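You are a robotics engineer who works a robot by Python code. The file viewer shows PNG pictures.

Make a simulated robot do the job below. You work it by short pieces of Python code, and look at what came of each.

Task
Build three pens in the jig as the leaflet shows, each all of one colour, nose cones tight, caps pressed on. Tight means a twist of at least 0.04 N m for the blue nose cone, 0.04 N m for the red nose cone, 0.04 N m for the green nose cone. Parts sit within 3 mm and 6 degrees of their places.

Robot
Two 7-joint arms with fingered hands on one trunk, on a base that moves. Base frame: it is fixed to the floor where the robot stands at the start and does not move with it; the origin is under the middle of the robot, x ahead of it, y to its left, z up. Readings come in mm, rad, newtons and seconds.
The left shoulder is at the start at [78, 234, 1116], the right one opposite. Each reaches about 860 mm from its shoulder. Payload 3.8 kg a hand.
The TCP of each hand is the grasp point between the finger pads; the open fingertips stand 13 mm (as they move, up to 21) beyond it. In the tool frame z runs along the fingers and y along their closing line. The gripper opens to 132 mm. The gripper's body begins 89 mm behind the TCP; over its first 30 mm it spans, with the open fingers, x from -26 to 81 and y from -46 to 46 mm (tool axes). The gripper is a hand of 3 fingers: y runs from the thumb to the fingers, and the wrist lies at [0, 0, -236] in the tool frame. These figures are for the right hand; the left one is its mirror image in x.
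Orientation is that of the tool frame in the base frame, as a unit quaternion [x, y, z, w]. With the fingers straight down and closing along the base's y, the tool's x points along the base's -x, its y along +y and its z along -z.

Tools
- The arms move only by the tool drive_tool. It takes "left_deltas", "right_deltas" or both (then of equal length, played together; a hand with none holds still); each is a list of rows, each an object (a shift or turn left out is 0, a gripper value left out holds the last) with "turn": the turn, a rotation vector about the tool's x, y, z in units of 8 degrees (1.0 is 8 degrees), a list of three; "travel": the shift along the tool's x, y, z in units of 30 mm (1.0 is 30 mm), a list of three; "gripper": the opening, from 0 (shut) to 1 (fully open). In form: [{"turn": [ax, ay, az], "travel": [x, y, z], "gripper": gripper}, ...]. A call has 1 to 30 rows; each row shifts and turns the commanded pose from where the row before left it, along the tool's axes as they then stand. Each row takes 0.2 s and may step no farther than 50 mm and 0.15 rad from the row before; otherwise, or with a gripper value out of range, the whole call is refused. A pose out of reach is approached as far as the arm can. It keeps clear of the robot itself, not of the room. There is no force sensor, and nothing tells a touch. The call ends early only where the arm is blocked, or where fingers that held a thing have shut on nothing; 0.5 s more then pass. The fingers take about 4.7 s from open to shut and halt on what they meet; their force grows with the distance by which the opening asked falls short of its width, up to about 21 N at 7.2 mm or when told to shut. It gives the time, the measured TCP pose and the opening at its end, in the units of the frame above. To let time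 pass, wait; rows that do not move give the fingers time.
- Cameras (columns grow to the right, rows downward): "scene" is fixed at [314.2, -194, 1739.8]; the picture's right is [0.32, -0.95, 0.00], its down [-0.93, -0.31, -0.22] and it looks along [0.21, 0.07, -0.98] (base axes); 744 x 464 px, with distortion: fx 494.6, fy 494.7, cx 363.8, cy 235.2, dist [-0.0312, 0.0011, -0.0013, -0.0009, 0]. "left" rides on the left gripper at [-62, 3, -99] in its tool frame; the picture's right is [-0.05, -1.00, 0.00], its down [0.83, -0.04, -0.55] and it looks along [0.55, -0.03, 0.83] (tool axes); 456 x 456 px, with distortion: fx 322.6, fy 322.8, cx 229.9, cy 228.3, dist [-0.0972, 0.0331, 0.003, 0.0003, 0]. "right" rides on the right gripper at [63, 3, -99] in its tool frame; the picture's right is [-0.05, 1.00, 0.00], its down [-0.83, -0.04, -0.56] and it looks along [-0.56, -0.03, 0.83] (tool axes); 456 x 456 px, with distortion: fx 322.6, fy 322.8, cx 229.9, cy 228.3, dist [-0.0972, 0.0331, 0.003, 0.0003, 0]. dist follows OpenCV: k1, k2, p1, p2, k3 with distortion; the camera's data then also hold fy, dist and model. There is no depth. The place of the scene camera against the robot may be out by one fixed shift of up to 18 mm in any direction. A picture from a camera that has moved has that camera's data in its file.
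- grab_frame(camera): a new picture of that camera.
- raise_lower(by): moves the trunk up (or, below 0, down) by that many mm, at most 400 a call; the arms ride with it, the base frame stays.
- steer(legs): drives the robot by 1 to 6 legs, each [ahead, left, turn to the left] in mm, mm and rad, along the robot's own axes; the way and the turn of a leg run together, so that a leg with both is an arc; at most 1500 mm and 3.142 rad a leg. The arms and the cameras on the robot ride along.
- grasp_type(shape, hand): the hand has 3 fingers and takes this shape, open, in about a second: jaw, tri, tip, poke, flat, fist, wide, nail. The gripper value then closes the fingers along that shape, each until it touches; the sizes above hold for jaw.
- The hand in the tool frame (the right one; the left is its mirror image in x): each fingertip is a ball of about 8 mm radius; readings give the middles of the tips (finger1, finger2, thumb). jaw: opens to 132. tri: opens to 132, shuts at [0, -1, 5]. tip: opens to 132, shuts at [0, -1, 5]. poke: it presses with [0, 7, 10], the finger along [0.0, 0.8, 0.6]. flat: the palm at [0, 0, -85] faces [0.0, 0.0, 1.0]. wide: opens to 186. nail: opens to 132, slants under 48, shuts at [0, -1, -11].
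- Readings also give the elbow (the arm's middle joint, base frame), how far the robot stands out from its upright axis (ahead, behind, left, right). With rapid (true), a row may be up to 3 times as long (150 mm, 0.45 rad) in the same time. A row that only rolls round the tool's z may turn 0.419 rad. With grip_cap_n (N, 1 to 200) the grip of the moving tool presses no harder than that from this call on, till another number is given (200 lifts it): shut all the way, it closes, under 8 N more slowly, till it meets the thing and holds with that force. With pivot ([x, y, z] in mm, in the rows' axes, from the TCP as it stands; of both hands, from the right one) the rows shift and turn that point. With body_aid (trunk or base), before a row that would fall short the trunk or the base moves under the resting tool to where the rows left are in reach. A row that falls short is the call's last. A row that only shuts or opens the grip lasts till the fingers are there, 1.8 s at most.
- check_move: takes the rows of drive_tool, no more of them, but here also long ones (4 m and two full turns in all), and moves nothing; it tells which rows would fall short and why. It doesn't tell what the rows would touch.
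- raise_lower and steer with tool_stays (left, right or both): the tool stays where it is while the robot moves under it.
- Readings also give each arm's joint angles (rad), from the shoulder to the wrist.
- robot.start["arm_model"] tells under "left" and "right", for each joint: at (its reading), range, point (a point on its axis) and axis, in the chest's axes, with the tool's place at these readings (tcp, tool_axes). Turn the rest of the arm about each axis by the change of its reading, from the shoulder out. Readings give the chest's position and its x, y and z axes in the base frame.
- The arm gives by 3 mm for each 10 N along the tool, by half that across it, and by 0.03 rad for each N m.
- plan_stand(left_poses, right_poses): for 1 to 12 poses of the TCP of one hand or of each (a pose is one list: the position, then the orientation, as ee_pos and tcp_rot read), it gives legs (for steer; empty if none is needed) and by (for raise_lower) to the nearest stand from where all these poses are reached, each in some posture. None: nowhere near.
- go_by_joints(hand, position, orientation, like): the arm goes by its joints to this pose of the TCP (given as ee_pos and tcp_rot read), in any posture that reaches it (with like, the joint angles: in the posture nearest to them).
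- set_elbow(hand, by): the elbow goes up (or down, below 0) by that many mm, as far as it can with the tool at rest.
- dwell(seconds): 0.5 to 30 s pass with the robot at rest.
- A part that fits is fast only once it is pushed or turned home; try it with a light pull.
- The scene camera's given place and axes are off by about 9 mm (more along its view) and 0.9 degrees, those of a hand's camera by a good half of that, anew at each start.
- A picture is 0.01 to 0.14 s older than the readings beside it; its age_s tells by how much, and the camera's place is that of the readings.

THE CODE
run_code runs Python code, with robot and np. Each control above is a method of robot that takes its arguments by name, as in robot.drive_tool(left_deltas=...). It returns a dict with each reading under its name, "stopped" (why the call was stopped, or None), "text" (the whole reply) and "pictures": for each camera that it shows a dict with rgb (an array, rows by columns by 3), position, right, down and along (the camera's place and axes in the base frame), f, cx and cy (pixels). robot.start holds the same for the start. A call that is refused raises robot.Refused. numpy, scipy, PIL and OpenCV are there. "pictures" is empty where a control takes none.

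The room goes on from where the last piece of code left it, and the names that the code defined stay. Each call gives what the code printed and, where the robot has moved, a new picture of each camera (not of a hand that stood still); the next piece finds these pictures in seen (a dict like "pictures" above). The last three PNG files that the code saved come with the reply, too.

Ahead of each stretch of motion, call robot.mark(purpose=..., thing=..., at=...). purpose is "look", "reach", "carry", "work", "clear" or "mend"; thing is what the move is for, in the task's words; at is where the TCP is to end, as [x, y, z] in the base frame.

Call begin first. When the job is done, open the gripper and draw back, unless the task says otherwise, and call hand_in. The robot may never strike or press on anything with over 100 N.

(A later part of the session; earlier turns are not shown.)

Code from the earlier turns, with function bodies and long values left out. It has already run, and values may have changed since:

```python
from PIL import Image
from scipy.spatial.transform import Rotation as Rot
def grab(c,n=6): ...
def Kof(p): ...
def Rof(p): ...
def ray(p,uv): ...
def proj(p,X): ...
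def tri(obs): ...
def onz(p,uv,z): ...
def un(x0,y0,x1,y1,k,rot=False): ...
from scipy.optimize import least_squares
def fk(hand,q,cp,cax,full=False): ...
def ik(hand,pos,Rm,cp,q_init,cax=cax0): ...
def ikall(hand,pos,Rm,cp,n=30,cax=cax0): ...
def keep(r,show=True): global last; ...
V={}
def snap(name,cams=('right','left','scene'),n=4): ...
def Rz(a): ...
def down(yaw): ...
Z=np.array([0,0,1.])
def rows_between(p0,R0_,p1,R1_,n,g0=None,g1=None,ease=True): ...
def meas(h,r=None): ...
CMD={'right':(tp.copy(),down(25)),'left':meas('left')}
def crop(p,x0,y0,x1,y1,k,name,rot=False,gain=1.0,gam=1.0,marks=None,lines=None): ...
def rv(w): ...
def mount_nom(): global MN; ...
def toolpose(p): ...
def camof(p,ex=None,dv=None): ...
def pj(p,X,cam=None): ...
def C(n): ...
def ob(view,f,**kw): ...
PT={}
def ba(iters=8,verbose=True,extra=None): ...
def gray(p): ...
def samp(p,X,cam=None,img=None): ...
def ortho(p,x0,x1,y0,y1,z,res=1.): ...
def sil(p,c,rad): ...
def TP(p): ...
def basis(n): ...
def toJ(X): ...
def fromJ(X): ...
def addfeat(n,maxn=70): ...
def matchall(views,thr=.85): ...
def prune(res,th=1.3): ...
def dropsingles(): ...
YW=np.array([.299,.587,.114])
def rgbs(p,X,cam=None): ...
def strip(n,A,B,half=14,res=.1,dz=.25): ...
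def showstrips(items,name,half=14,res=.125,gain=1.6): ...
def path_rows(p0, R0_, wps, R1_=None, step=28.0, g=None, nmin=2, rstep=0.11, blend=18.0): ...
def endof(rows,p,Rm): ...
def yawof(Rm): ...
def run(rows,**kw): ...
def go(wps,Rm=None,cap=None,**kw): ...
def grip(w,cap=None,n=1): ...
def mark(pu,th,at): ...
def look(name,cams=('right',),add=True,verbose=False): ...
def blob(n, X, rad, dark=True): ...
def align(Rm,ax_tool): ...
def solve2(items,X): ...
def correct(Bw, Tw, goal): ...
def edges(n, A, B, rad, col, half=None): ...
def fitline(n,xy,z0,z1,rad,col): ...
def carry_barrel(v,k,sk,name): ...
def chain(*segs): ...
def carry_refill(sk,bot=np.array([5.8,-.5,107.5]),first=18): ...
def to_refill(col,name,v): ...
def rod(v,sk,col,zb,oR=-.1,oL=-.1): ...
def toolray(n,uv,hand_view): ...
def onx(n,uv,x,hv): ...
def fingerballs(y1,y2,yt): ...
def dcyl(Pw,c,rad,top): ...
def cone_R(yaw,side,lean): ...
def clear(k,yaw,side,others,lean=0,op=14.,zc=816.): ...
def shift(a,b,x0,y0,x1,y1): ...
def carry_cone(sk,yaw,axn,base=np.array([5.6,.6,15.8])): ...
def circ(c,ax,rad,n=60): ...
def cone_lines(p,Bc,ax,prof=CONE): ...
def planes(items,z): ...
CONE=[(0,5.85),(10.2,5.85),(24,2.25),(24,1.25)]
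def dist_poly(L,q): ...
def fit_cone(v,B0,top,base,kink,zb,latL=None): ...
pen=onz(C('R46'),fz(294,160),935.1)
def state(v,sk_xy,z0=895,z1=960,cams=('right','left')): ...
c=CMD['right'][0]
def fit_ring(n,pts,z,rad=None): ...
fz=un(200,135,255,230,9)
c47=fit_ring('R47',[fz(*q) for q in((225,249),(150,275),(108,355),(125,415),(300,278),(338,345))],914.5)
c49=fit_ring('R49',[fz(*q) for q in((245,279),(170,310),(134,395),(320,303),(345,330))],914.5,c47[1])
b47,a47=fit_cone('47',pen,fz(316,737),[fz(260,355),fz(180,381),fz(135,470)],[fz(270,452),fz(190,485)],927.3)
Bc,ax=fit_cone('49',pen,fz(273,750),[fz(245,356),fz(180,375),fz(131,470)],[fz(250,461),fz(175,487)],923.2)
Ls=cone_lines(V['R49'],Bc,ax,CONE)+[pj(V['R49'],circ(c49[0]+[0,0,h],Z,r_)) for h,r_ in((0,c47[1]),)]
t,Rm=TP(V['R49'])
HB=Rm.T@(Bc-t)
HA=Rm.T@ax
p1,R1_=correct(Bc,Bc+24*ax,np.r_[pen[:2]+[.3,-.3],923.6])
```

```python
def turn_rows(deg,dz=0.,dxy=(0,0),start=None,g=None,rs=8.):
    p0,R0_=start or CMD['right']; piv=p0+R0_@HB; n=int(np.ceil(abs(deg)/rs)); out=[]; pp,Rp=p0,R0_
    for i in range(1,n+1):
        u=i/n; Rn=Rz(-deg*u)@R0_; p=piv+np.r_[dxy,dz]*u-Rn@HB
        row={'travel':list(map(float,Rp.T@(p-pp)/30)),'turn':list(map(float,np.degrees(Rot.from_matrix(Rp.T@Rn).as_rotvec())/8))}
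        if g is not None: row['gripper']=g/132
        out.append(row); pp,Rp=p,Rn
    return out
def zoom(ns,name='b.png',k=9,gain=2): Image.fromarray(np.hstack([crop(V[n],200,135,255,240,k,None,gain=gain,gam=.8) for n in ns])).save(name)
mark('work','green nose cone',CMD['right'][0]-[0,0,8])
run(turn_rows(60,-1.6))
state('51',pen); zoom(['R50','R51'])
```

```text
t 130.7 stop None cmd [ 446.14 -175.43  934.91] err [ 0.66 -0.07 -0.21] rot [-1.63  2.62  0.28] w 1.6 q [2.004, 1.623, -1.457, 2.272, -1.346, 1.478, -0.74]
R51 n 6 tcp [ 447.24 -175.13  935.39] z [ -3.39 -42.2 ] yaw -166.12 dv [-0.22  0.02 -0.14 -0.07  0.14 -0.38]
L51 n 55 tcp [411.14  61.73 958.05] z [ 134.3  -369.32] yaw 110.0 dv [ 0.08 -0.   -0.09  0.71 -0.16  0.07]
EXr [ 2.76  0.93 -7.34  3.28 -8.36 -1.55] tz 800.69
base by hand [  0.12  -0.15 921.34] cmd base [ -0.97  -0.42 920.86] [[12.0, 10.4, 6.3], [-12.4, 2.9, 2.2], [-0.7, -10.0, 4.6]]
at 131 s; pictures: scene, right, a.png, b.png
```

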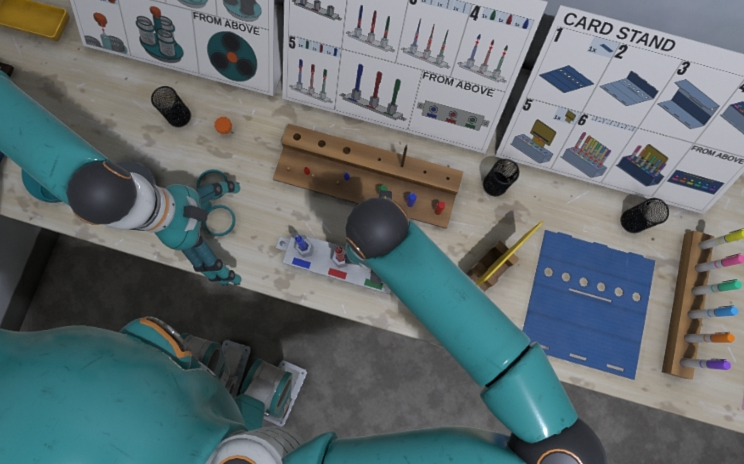

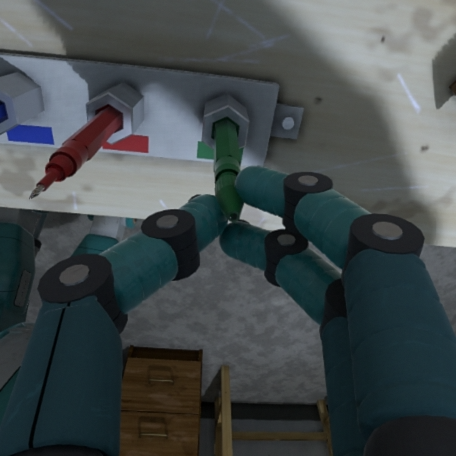

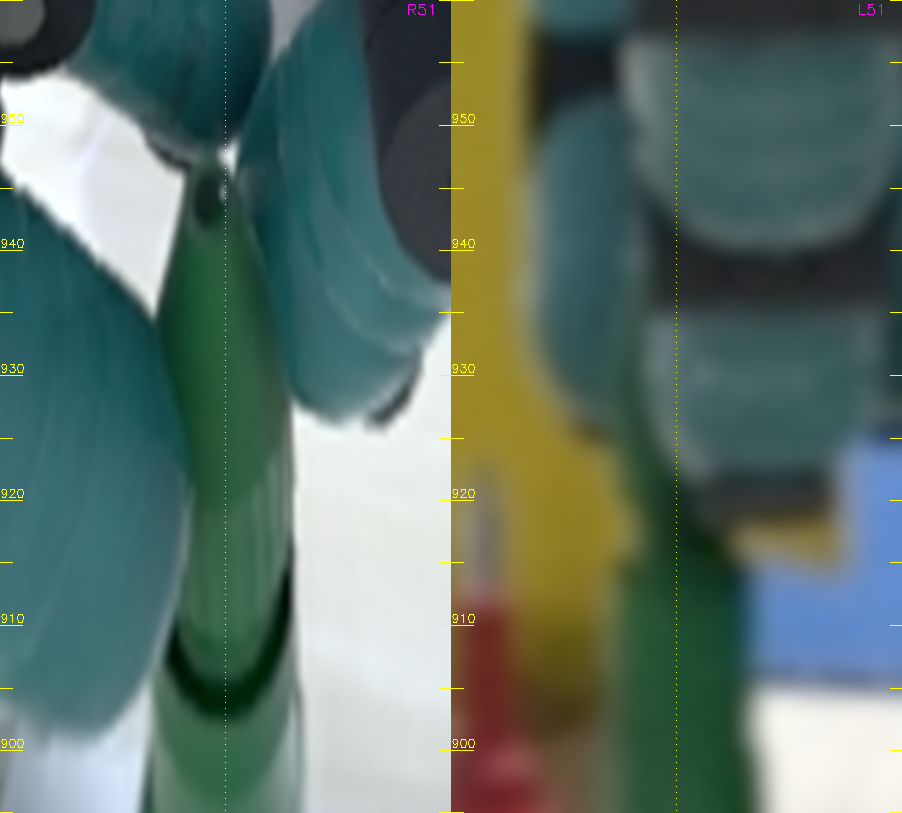

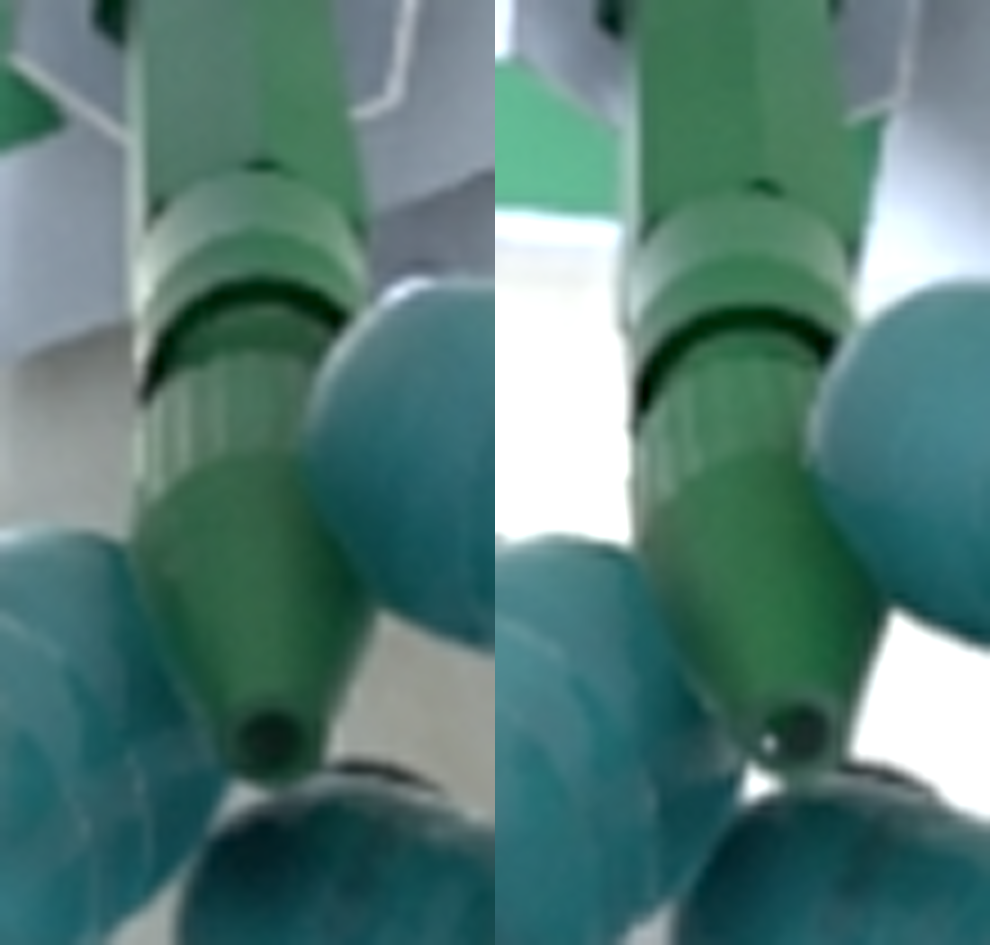

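```python
c,Rc=CMD['right']; HA=np.array([0.,.092,-1]); HA/=np.linalg.norm(HA)
piv=c+Rc@HB; R1_=align(Rc,-HA); p1=piv-[0,0,.5]-R1_@HB
run(chain((p1,R1_,dict(nmin=2)),(p1-[0,0,3],None,dict(step=1.))))
state('52',pen); zoom(['R51','R52'])
```

```text
t 132.0 stop None cmd [ 445.8  -174.76  931.28] err [0.4  1.26 1.02] rot [ 0.94  1.14 -3.13] w 1.9 q [2.007, 1.595, -1.459, 2.299, -1.393, 1.501, -0.681]
R52 n 8 tcp [ 446.48 -173.6   932.39] z [ 21.07 -89.06] yaw -166.15 dv [ 0.45 -0.17  0.11 -0.32 -0.55 -0.03]
L52 n 52 tcp [411.05  61.67 958.08] z [ 134.24 -369.22] yaw 109.99 dv [ 0.08 -0.02 -0.15  0.79 -0.11  0.03]
EXr [ 2.79  0.96 -7.4   3.28 -8.4  -1.43] tz 800.74
base by hand [ -0.3    0.72 918.46] cmd base [ -0.97  -0.42 917.36] [[12.0, 10.4, 6.3], [-12.4, 2.9, 2.2], [0.7, -8.7, 4.1]]
at 132 s; pictures: scene, a.png, b.png
```

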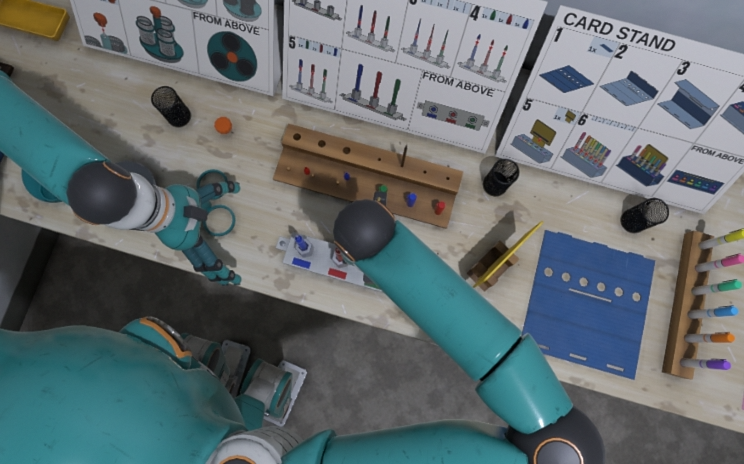

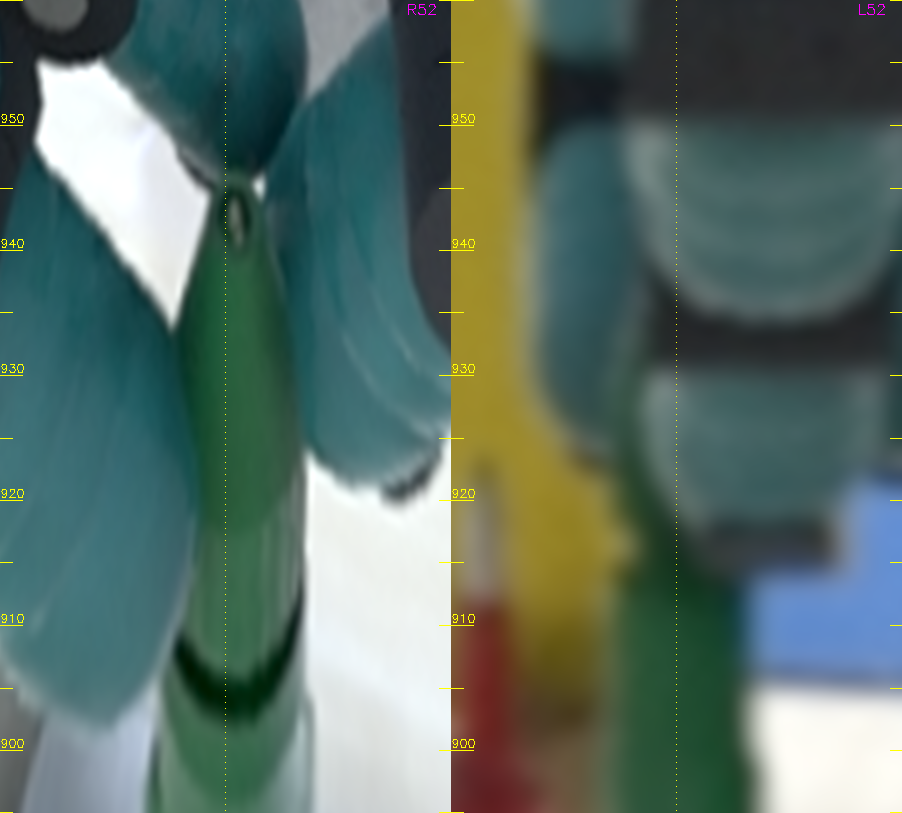

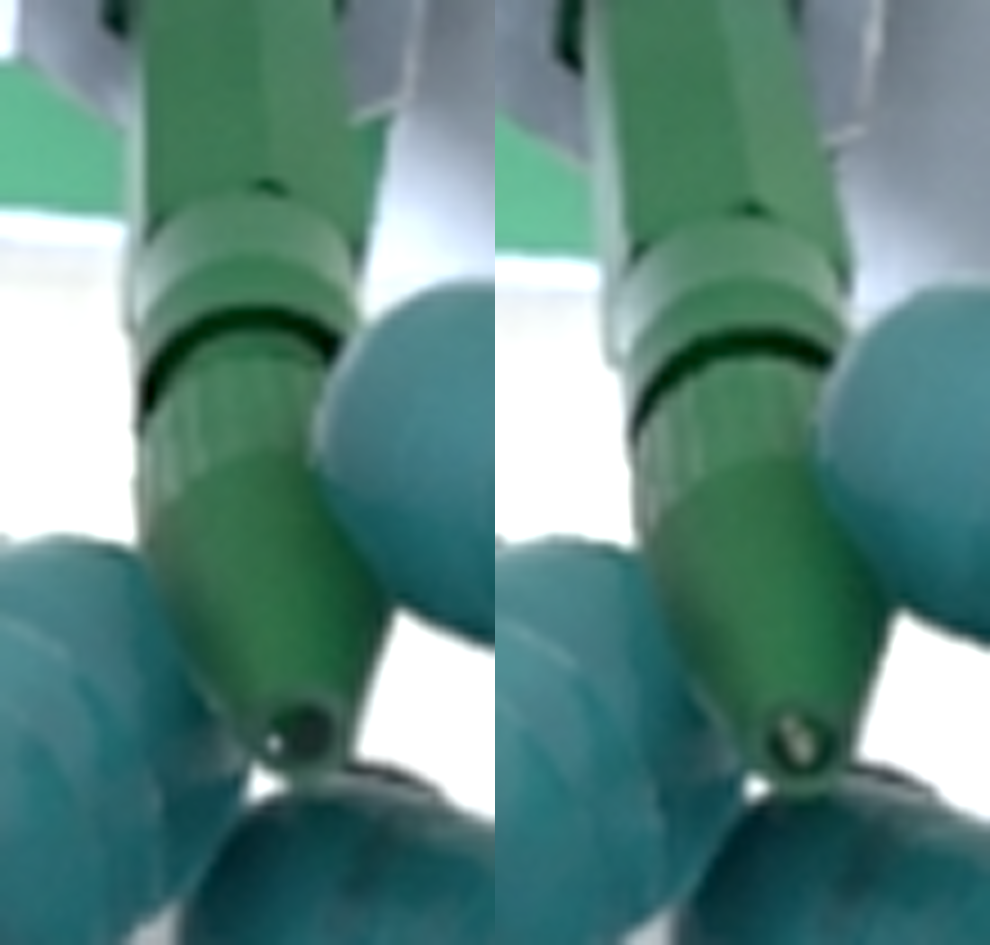

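```python
run(turn_rows(15,-.8,(0,-.4))+turn_rows(85,-.5,start=endof(turn_rows(15,-.8,(0,-.4)),*CMD['right'])))
state('53',pen); zoom(['R52','R53'])
```

```text
t 135.0 stop None cmd [ 453.46 -167.78  929.98] err [0.04 1.48 0.02] rot [ 4.51  0.42 -1.57] w 1.3 q [2.032, 1.569, -1.522, 2.171, -1.265, 1.47, 0.941]
R53 n 18 tcp [ 453.78 -166.78  930.57] z [-90.17  -2.99] yaw 93.93 dv [ 0.34 -0.7   0.16 -0.72 -0.57  1.05]
L53 n 53 tcp [410.92  61.69 958.15] z [ 134.44 -369.42] yaw 110.0 dv [ 0.1  -0.05 -0.17  0.56 -0.12  0.18]
EXr [ 2.82  0.98 -7.57  3.3  -8.46 -1.36] tz 800.91
base by hand [ -0.63   0.23 916.63] cmd base [ -0.97  -0.82 916.06] [[12.5, 11.2, 4.8], [-12.4, 2.9, 2.2], [-0.4, -10.3, 3.8]]
at 135 s; pictures: scene, right, a.png, b.png
```

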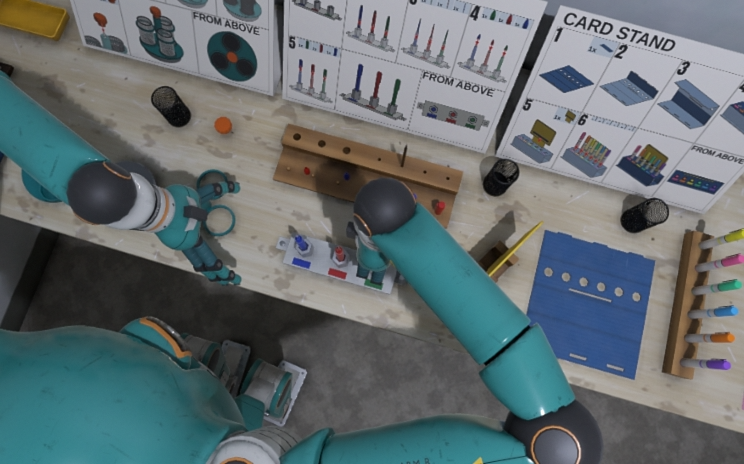

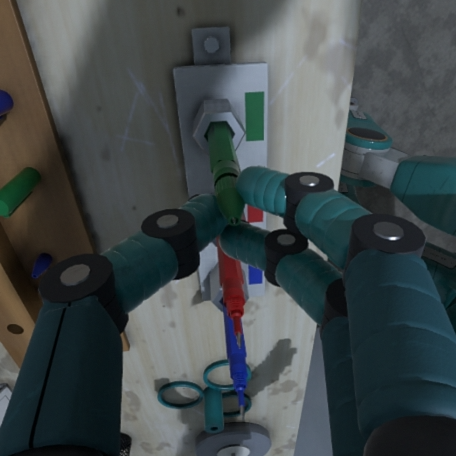

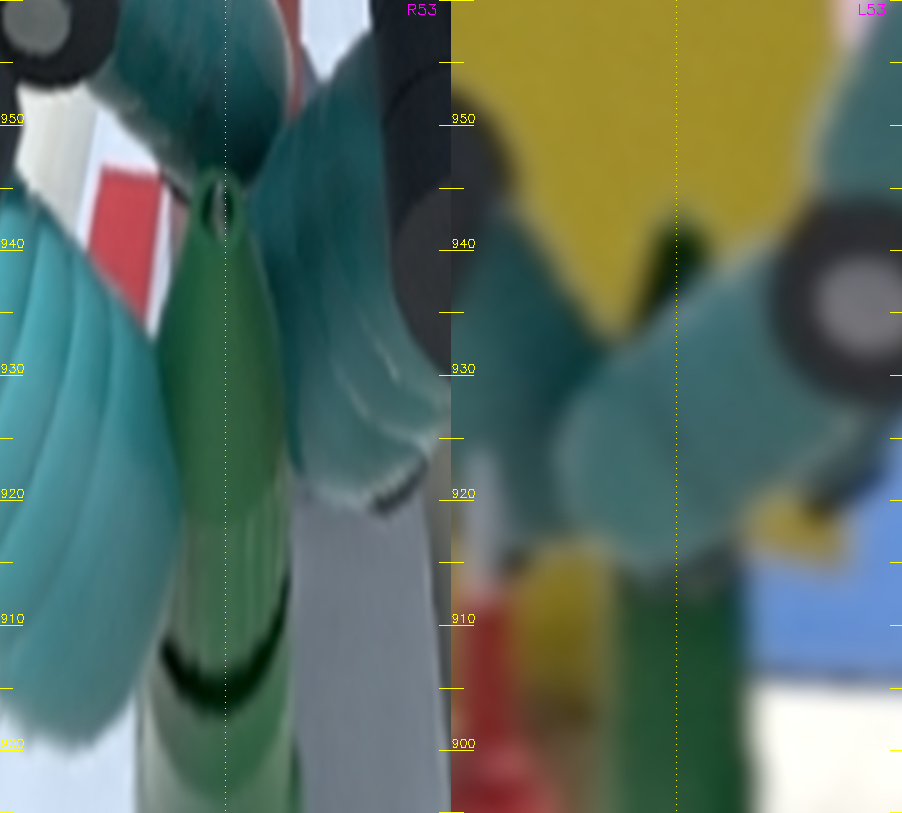

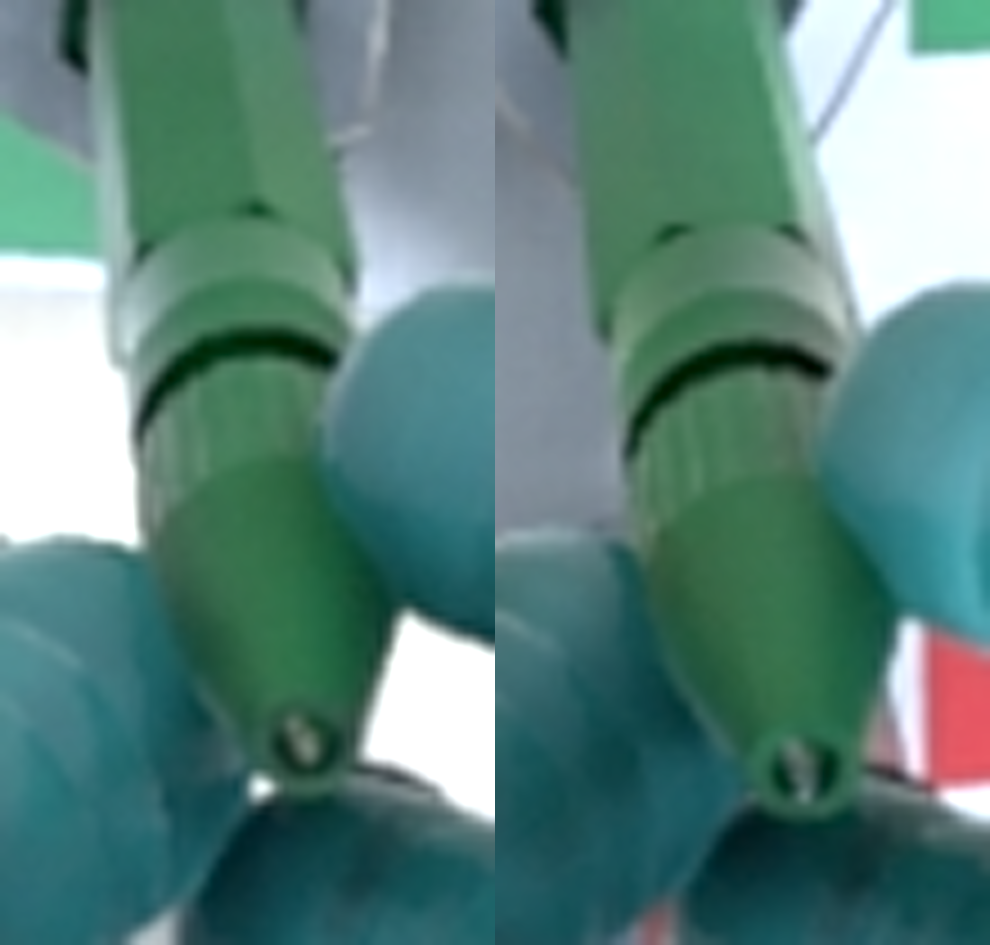

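```python
rows=turn_rows(102,-.1); print(robot.check_move(right_deltas=rows)['text'])
run(rows,grip_cap_n=10)
state('54',pen); zoom(['R52','R53','R54'])
```

```text
every row is in reach
right fingertips at the last pose, as now bent (base frame): [[449.0, -163.0, 926.0], [472.0, -175.0, 927.0], [458.0, -186.0, 925.0]]
t 138.0 stop None cmd [ 459.32 -176.84  929.88] err [-0.02  0.84  0.82] rot [-3.34  2.75 -1.96] w 1.6 q [2.037, 1.686, -1.55, 2.222, -1.297, 1.337, 2.653]
R54 n 20 tcp [ 459.63 -175.77  930.88] z [10.67 87.01] yaw -7.94 dv [ 0.08  0.22  0.46 -0.49 -0.42  2.49]
L54 n 57 tcp [410.94  61.73 958.19] z [ 134.25 -369.41] yaw 110.0 dv [ 0.07 -0.01 -0.12  0.55 -0.02  0.06]
EXr [ 2.83  0.99 -7.56  3.27 -8.42 -1.49] tz 800.88
base by hand [ -0.69   0.18 916.97] cmd base [ -0.97  -0.82 915.96] [[11.6, 10.1, 5.2], [-12.0, 0.9, 2.2], [0.1, -8.9, 4.3]]
at 138 s; pictures: scene, right, a.png, b.png
```

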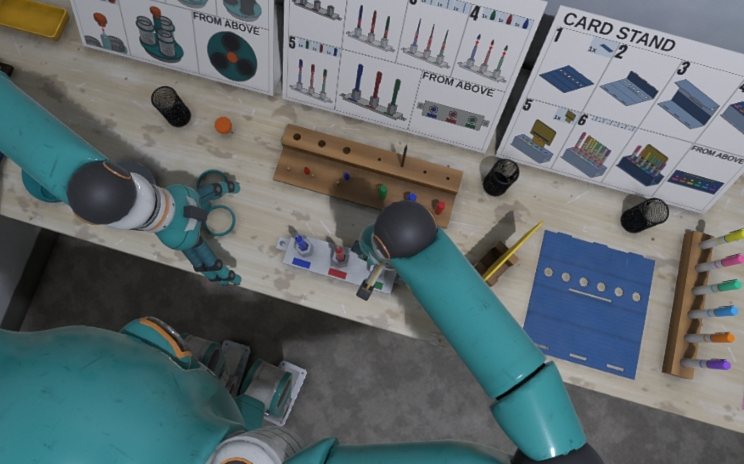

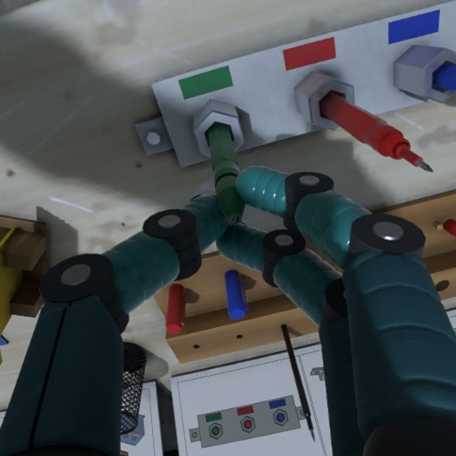

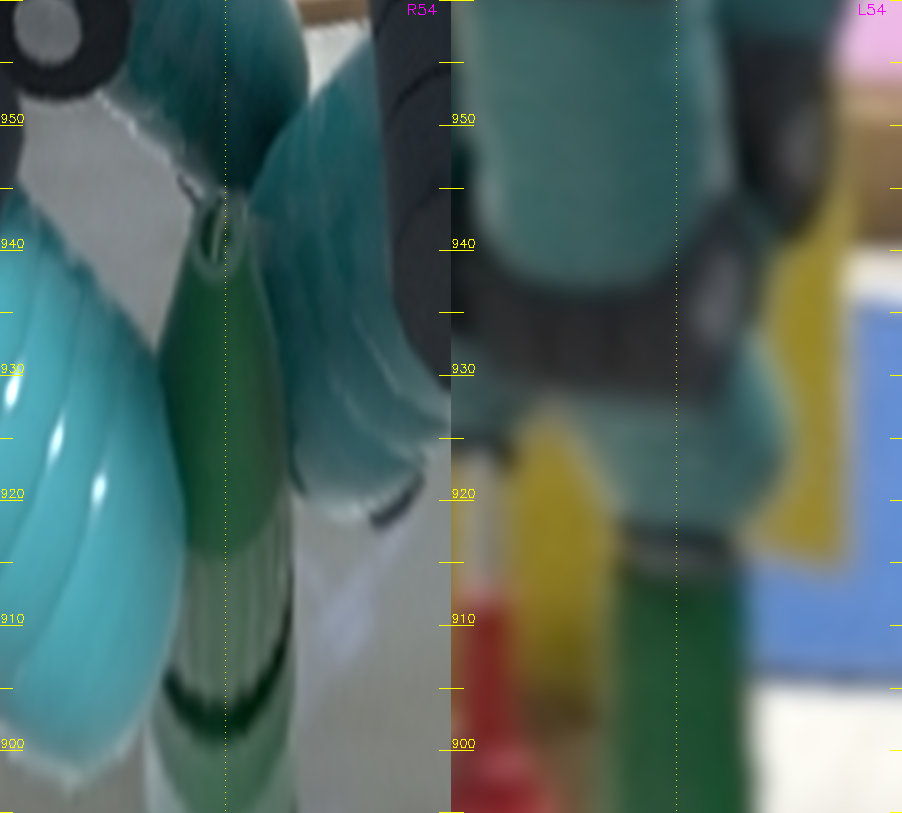

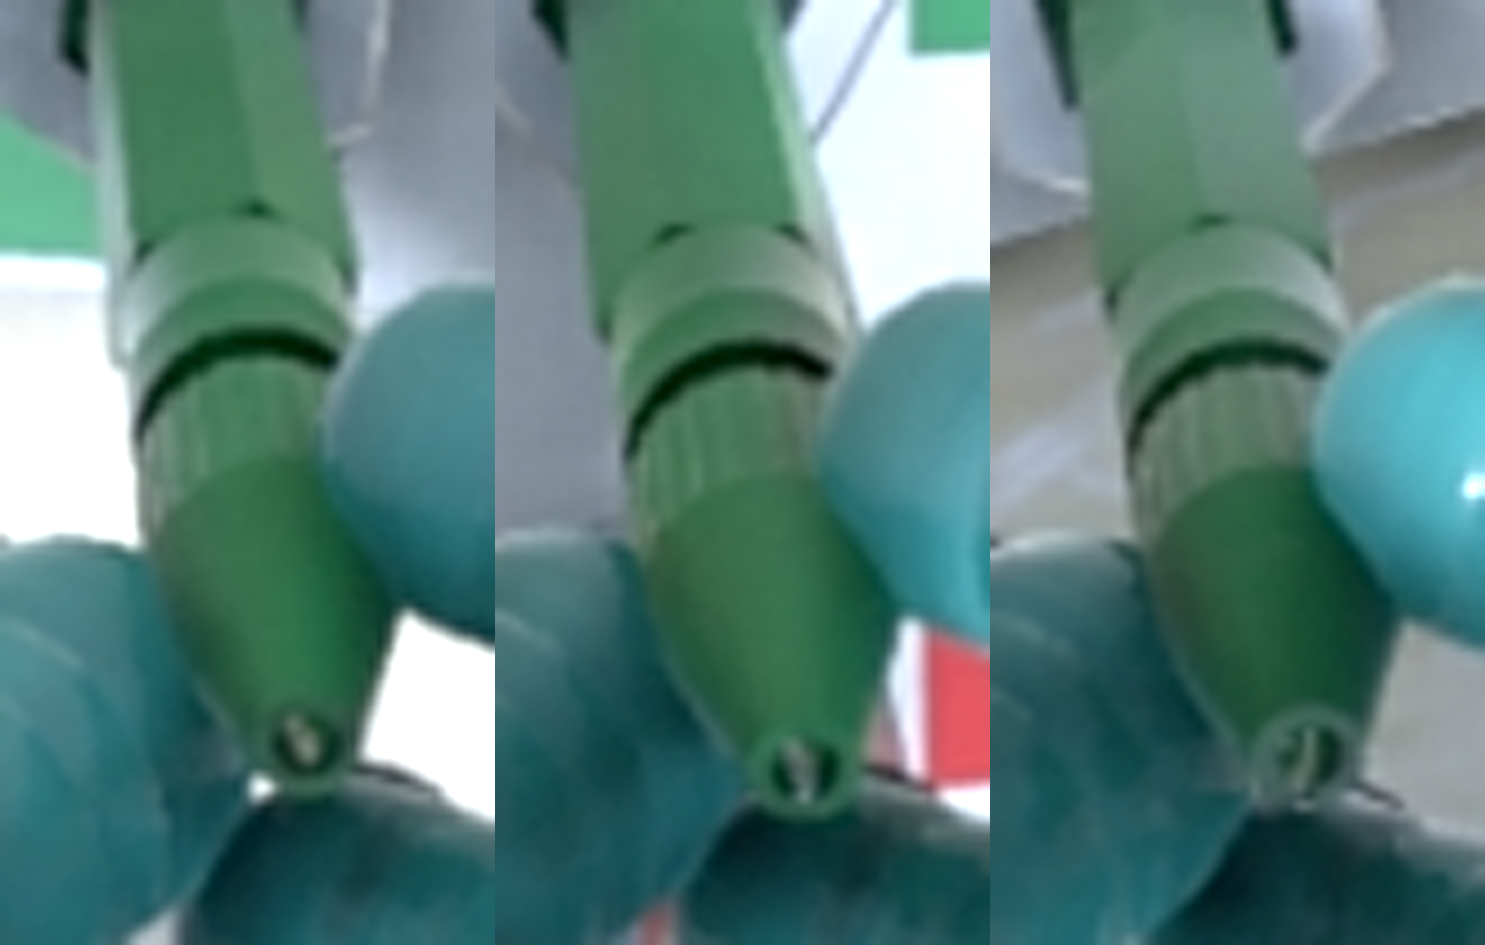

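```python
PV=np.array([6.5,.9,4.3])
def runp(rows,**kw):
    p,Rm=CMD['right']; P_,Rm=endof(rows,p+Rm@PV,Rm)
    r=keep(robot.drive_tool(right_deltas=rows,pivot=list(map(float,PV)),**kw),False); CMD['right']=(P_-Rm@PV,Rm); last['cmd']=CMD['right']
    t,Rr=meas('right'); c,Rc=CMD['right']
    print('t',r['clock'],'stop',r['stopped'],'piv',P_,'yaw',round(yawof(Rc)%360,1),'err',t-c,'rot',1e3*Rot.from_matrix(Rr@Rc.T).as_rotvec(),'w',r['right_gripper_width'],'q',r['right_joint angles'])
    if r['stopped']: print(r['text']); raise RuntimeError('stopped')
    return r
def roll(deg,dz=0.,rs=18.,ease=(True,True)):
    n=int(np.ceil(abs(deg)/rs))+1; w=np.ones(n)
    if ease[0]: w[0]=.5
    if ease[1]: w[-1]=.5
    w/=w.sum(); return [{'turn':[0,0,float(deg*x/8)],'travel':[0,0,float(-dz*x/30)]} if dz else {'turn':[0,0,float(deg*x/8)]} for x in w]
def rewind(P1,total):
    p,Rm=CMD['right']; y=yawof(Rm)
    rows=path_rows(p+Rm@PV,Rm,[P1],down(y+12),nmin=2,rstep=.14)+roll(-(total-12),rs=22,ease=(False,True))
    tx=robot.check_move(right_deltas=rows)['text']; assert 'every row' in tx,tx
    runp(rows)
grip(16)
PG=np.r_[pen[:2]+[-.8,-1.0],923.7]
rewind(PG,305)
look('55',('right','left'),add=False); t,Rm=TP(V['R55']); print('pivot',t+Rm@PV-np.r_[pen[:2],0])
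showstrips([(n,np.r_[pen[:2],895],np.r_[pen[:2],960]) for n in('R55','L55')],'a.png',half=18,res=.08); zoom(['R54','R55'])
```

```text
t 139.3 stop None cmd [ 459.32 -176.84  929.88] err [0.98 1.64 0.72] rot [-3.34  2.75 -1.96] w 16.1 q [2.035, 1.686, -1.55, 2.224, -1.299, 1.335, 2.655]
  tips [[12.0, 15.9, 6.1], [-11.7, 14.7, 6.0], [0.1, -17.0, 3.9]]
Traceback (most recent call last):
  File "code74", line 22, in <module>
    rewind(PG,305)
    ~~~~~~^^^^^^^^
  File "code74", line 19, in rewind
    runp(rows)
    ~~~~^^^^^^
  File "code74", line 5, in runp
    r=keep(robot.drive_tool(right_deltas=rows,pivot=list(map(float,PV)),**kw),False); CMD['right']=(P_-Rm@PV,Rm); last['cmd']=CMD['right']
           ~~~~~~~~~~~~~~~~^^^^^^^^^^^^^^^^^^^^^^^^^^^^^^^^^^^^^^^^^^^^^^^^^^
Refused: row 3 steps farther than a row can; nothing moved
at 139 s; pictures: scene, right
```

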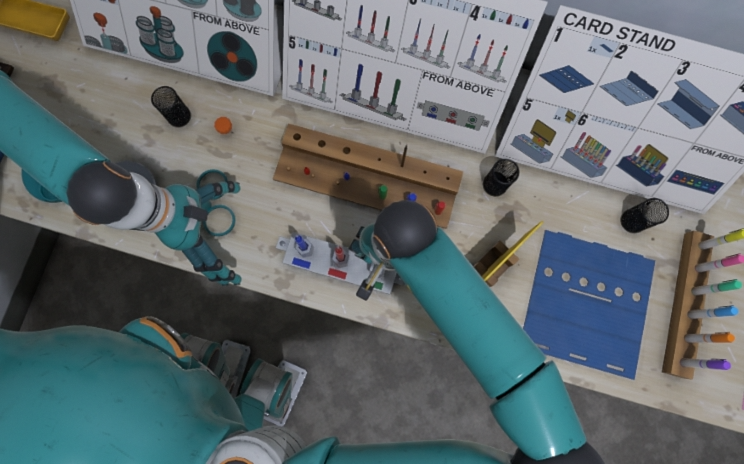

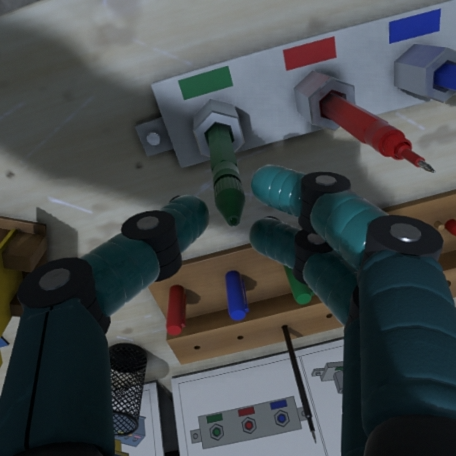

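```python
def rewind(P1,total):
    p,Rm=CMD['right']; y=yawof(Rm)
    rows=path_rows(p+Rm@PV,Rm,[P1],down(y+14),nmin=2,rstep=.14)+roll(-(total-14),rs=15,ease=(False,True))
    tx=robot.check_move(right_deltas=rows)['text']; assert 'every row' in tx,tx
    runp(rows,rapid=True)
rewind(PG,300)
look('55',('right','left'),add=False); t,Rm=TP(V['R55']); print('pivot',t+Rm@PV-np.r_[pen[:2],0])
showstrips([(n,np.r_[pen[:2],895],np.r_[pen[:2],960]) for n in('R55','L55')],'a.png',half=18,res=.08); zoom(['R54','R55'])
```

```text
t 144.3 stop None piv [ 452.89 -174.86  923.7 ] yaw 292.0 err [ 0.31  2.23 -0.2 ] rot [ 3.32 -2.24  3.55] w 16.0 q [1.937, 1.646, -1.421, 2.244, -1.349, 1.435, -2.51]
R55 n 19 tcp [ 454.69 -179.54  927.98] z [2.65 4.  ] yaw -67.91 dv [-0.2  -0.36  0.35 -0.8   0.38 -0.3 ]
L55 n 55 tcp [411.08  61.61 958.09] z [ 133.97 -369.16] yaw 109.99 dv [ 0.01  0.02 -0.1   0.7   0.03 -0.01]
EXr [ 2.81  0.98 -7.48  3.24 -8.47 -1.51] tz 800.8
pivot [ -0.6   0.7 923.7]
at 144 s; pictures: scene, right, a.png, b.png
```

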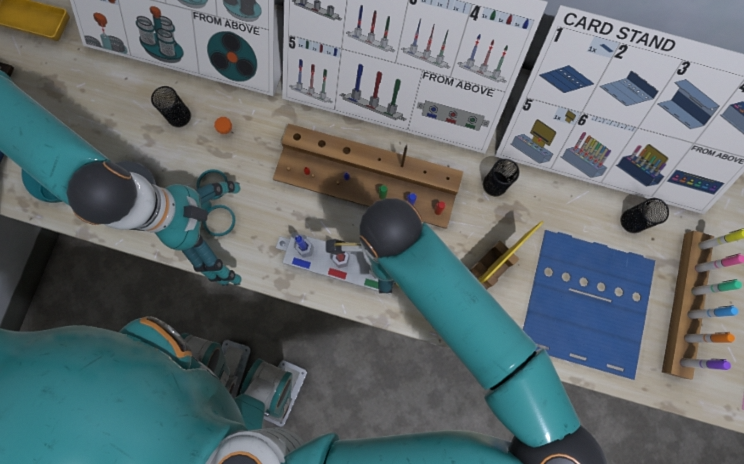

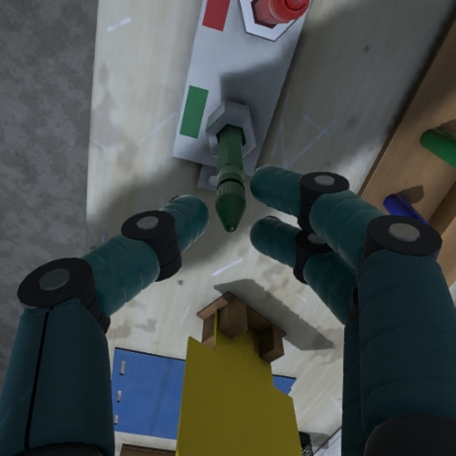

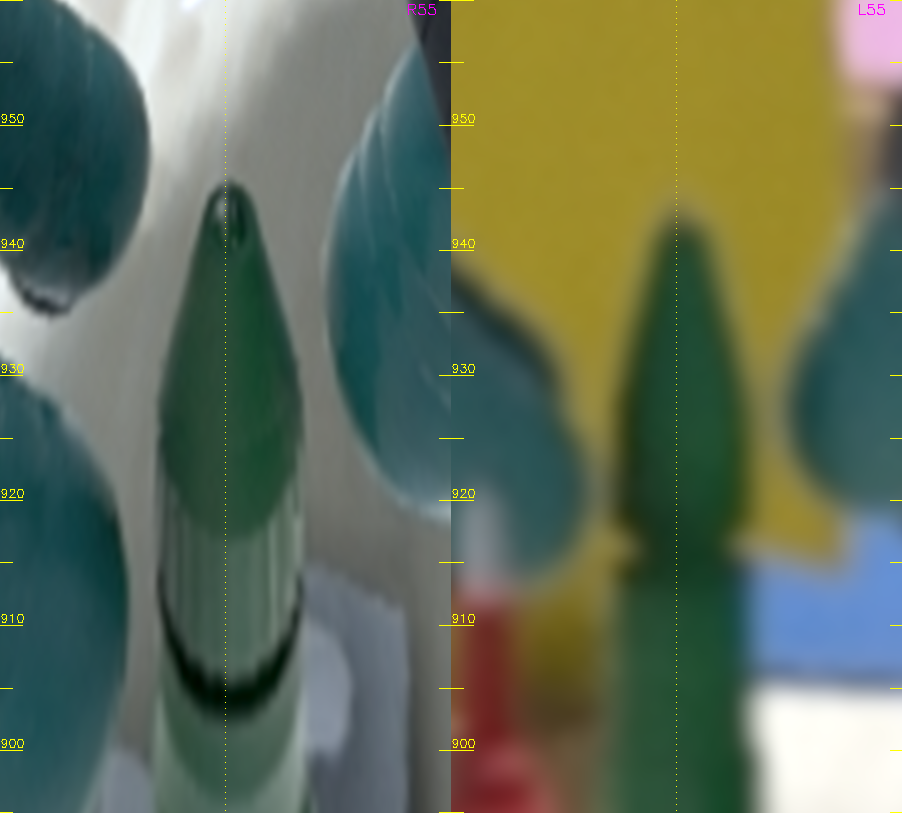

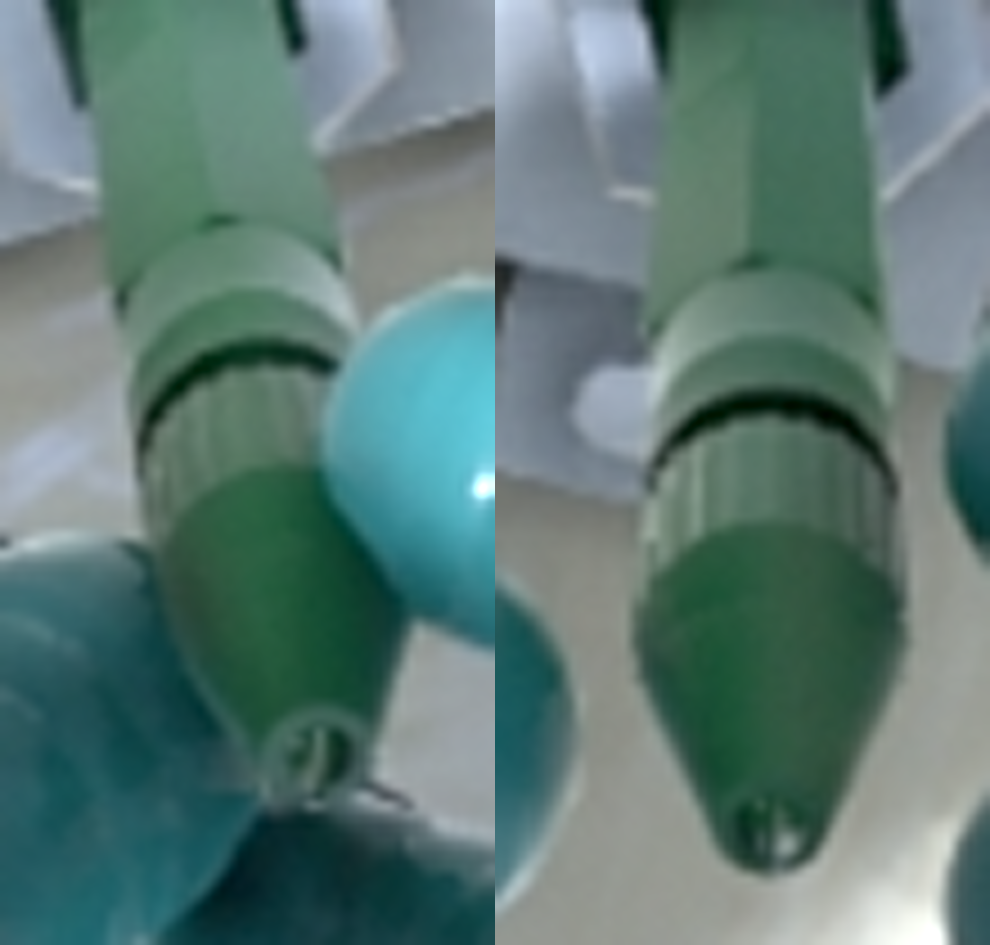

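```python
grip(0,cap=10,n=3)
snap('56',('right','left'))
runp(roll(297,dz=-1.5,rs=11),rapid=True)
look('57',('right','left'),add=False); print(last['right_fingertips'])
showstrips([(n,np.r_[pen[:2],895],np.r_[pen[:2],960]) for n in('R57','L57')],'a.png',half=18,res=.08); zoom(['R55','R56','R57'])
```

```text
t 146.0 stop None cmd [ 454.49 -181.23  928.  ] err [ 0.21  2.23 -0.3 ] rot [ 3.32 -2.24 -2.01] w 2.3 q [1.937, 1.646, -1.421, 2.246, -1.349, 1.435, -2.506]
  tips [[12.2, 9.9, 6.4], [-11.4, 3.9, 4.0], [0.1, -11.0, 4.5]]
t 152.1 stop None piv [ 452.89 -174.86  922.2 ] yaw 355.0 err [ 0.01  0.33 -0.3 ] rot [-2.    0.09 -6.27] w 2.9 q [2.063, 1.623, -1.576, 2.229, -1.347, 1.396, 2.679]
R57 n 19 tcp [ 459.34 -175.79  925.37] z [-0.53 -1.48] yaw -5.28 dv [-0.12 -0.02  0.17 -0.29  0.14  0.32]
L57 n 56 tcp [411.    61.78 958.1 ] z [ 134.23 -369.43] yaw 109.99 dv [ 0.01 -0.   -0.08  0.5  -0.06  0.07]
EXr [ 2.82  0.98 -7.46  3.24 -8.48 -1.54] tz 800.78
[[11.7, 9.8, 4.8], [-11.4, 3.9, 4.0], [0.1, -11.0, 4.5]]
at 152 s; pictures: scene, right, a.png, b.png
```

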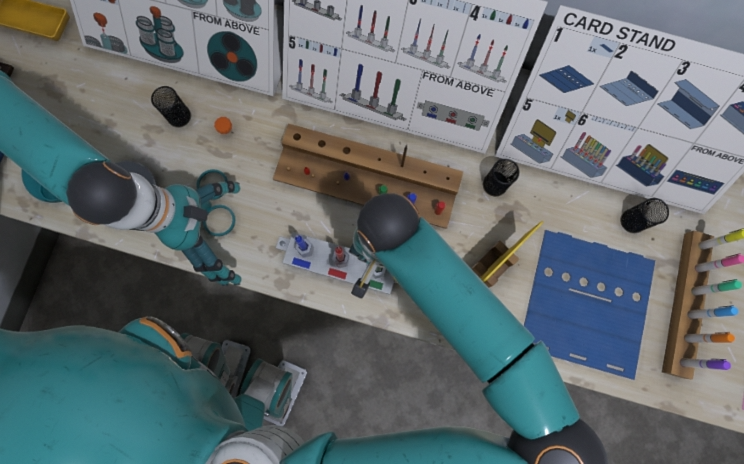

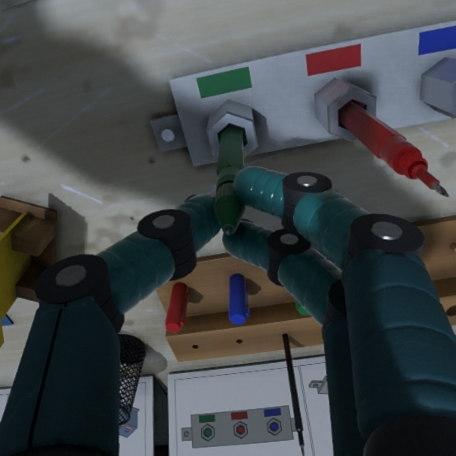

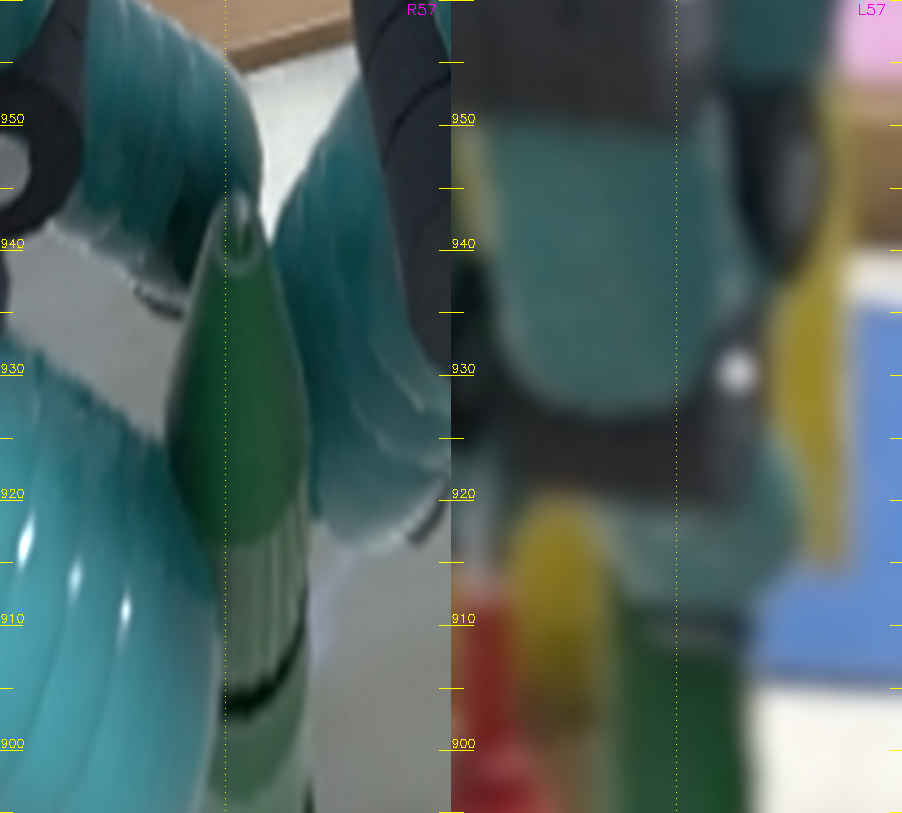

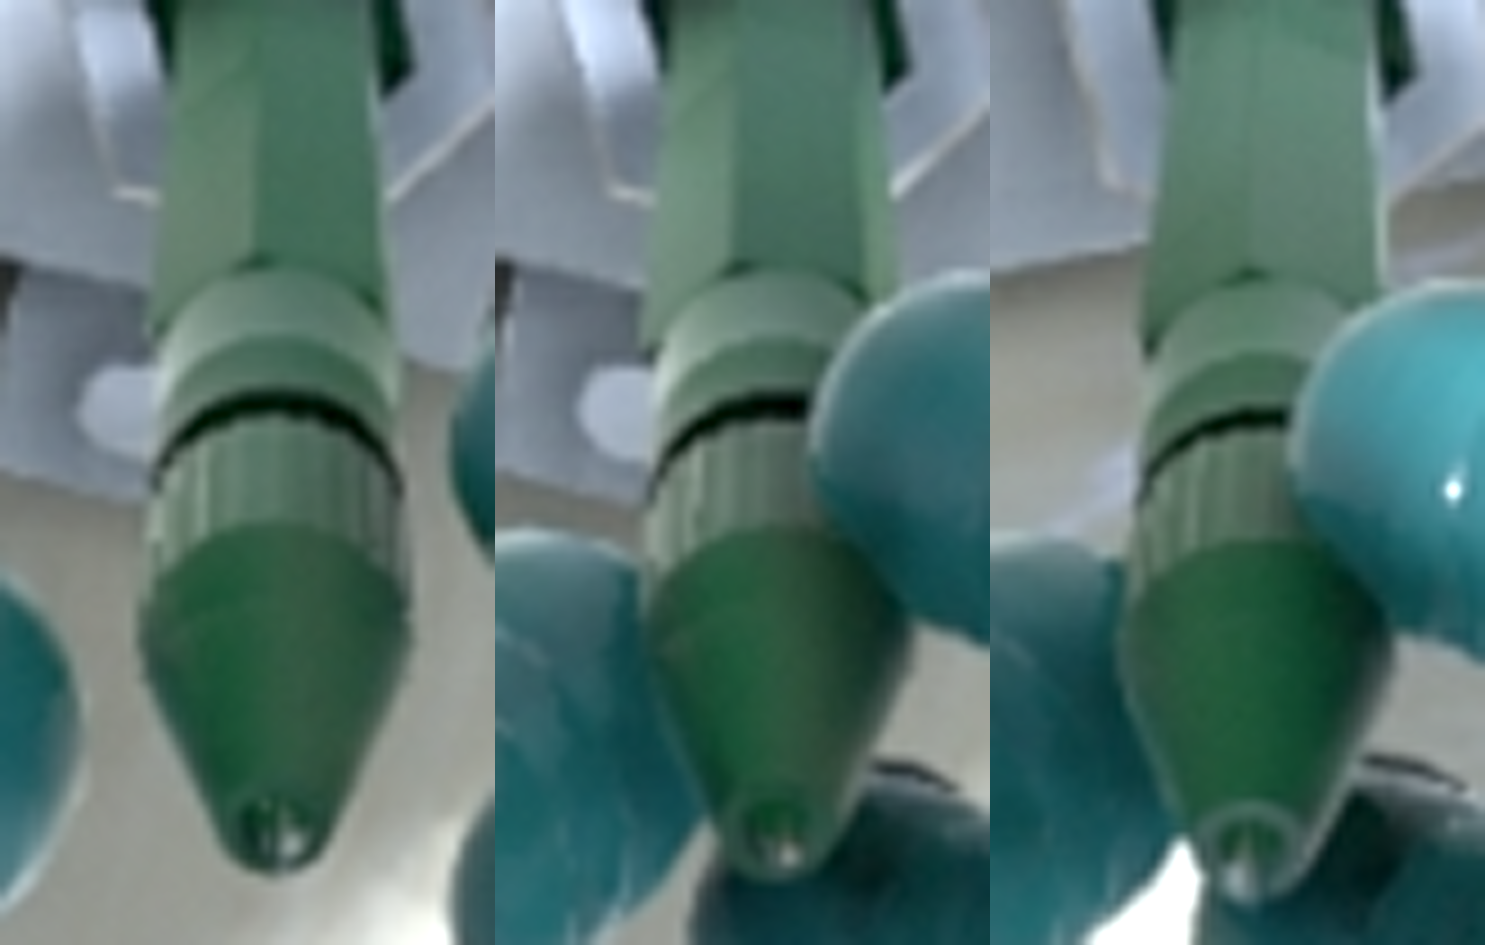

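```python
grip(16)
PG=np.r_[pen[:2]+[-.9,-.9],923.7]
rewind(PG,297)
look('58',('right','left'),add=False); t,Rm=TP(V['R58']); print('pivot',t+Rm@PV-np.r_[pen[:2],0])
def widths(n,xy,z0=908,z1=948):
    im,hs,ss,u=strip(n,np.r_[xy[:2],z0],np.r_[xy[:2],z1],8,.1,1.); Y=im@YW; bg=np.maximum(Y[:,:6].mean(1),Y[:,-6:].mean(1))
    return {int(z0+h):round(float(((b-y)/b).sum()*.1),2) for h,y,b in zip(hs,Y,bg)}
for n in('L55','L58'): w=widths(n,pen); print(n,[w[z] for z in range(934,947)])
def gap(n,xy):
    im,hs,ss,u=strip(n,np.r_[xy[:2],896],np.r_[xy[:2],912],1.5,.1,.1); Y=(im@YW).mean(1); i=Y.argmin(); b=(Y[max(i-35,0)]+Y[min(i+30,len(Y)-1)])/2
    return round(float(np.clip(1-Y[max(i-30,0):i+30]/b,0,1).sum()*.1),2)
print({n:gap(n,pen) for n in('R52','R53','R54','R55','R56','R57','R58')})
showstrips([(n,np.r_[pen[:2],895],np.r_[pen[:2],960]) for n in('R55','R58','L55','L58')],'a.png',half=14,res=.08); zoom(['R55','R58'])
```

```text
t 153.3 stop None cmd [ 459.29 -176.33  926.5 ] err [ 0.11  0.33 -0.4 ] rot [-2.    0.09 -2.27] w 16.0 q [2.063, 1.621, -1.576, 2.229, -1.347, 1.396, 2.677]
  tips [[11.1, 16.1, 5.1], [-12.5, 15.0, 4.8], [0.0, -17.3, 4.0]]
t 158.1 stop None piv [ 452.79 -174.76  923.7 ] yaw 292.0 err [ 0.81  1.83 -2.1 ] rot [2.78 0.54 3.55] w 16.6 q [1.946, 1.644, -1.433, 2.243, -1.351, 1.431, -2.512]
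R58 n 19 tcp [ 454.93 -179.83  926.64] z [-0.22  1.53] yaw -67.89 dv [-0.21 -0.44  0.45 -0.78  0.27 -0.19]
L58 n 53 tcp [411.16  61.61 958.05] z [ 134.04 -369.2 ] yaw 110.0 dv [-0.02  0.02 -0.07  0.58  0.04  0.14]
EXr [ 2.8   0.97 -7.39  3.22 -8.5  -1.54] tz 800.7
pivot [ -0.37   0.4  922.35]
L55 [5.16, 4.67, 4.3, 3.96, 3.56, 3.18, 3.03, 2.42, 1.39, 0.43, 0.02, -0.0, 0.0]
L58 [4.7, 4.31, 3.94, 3.7, 3.32, 2.88, 2.2, 1.23, 0.53, 0.3, 0.12, -0.13, 0.13]
{'R52': 2.86, 'R53': 2.97, 'R54': 2.5, 'R55': 2.9, 'R56': 3.15, 'R57': 1.09, 'R58': 1.95}
at 158 s; pictures: scene, right, a.png, b.png
```

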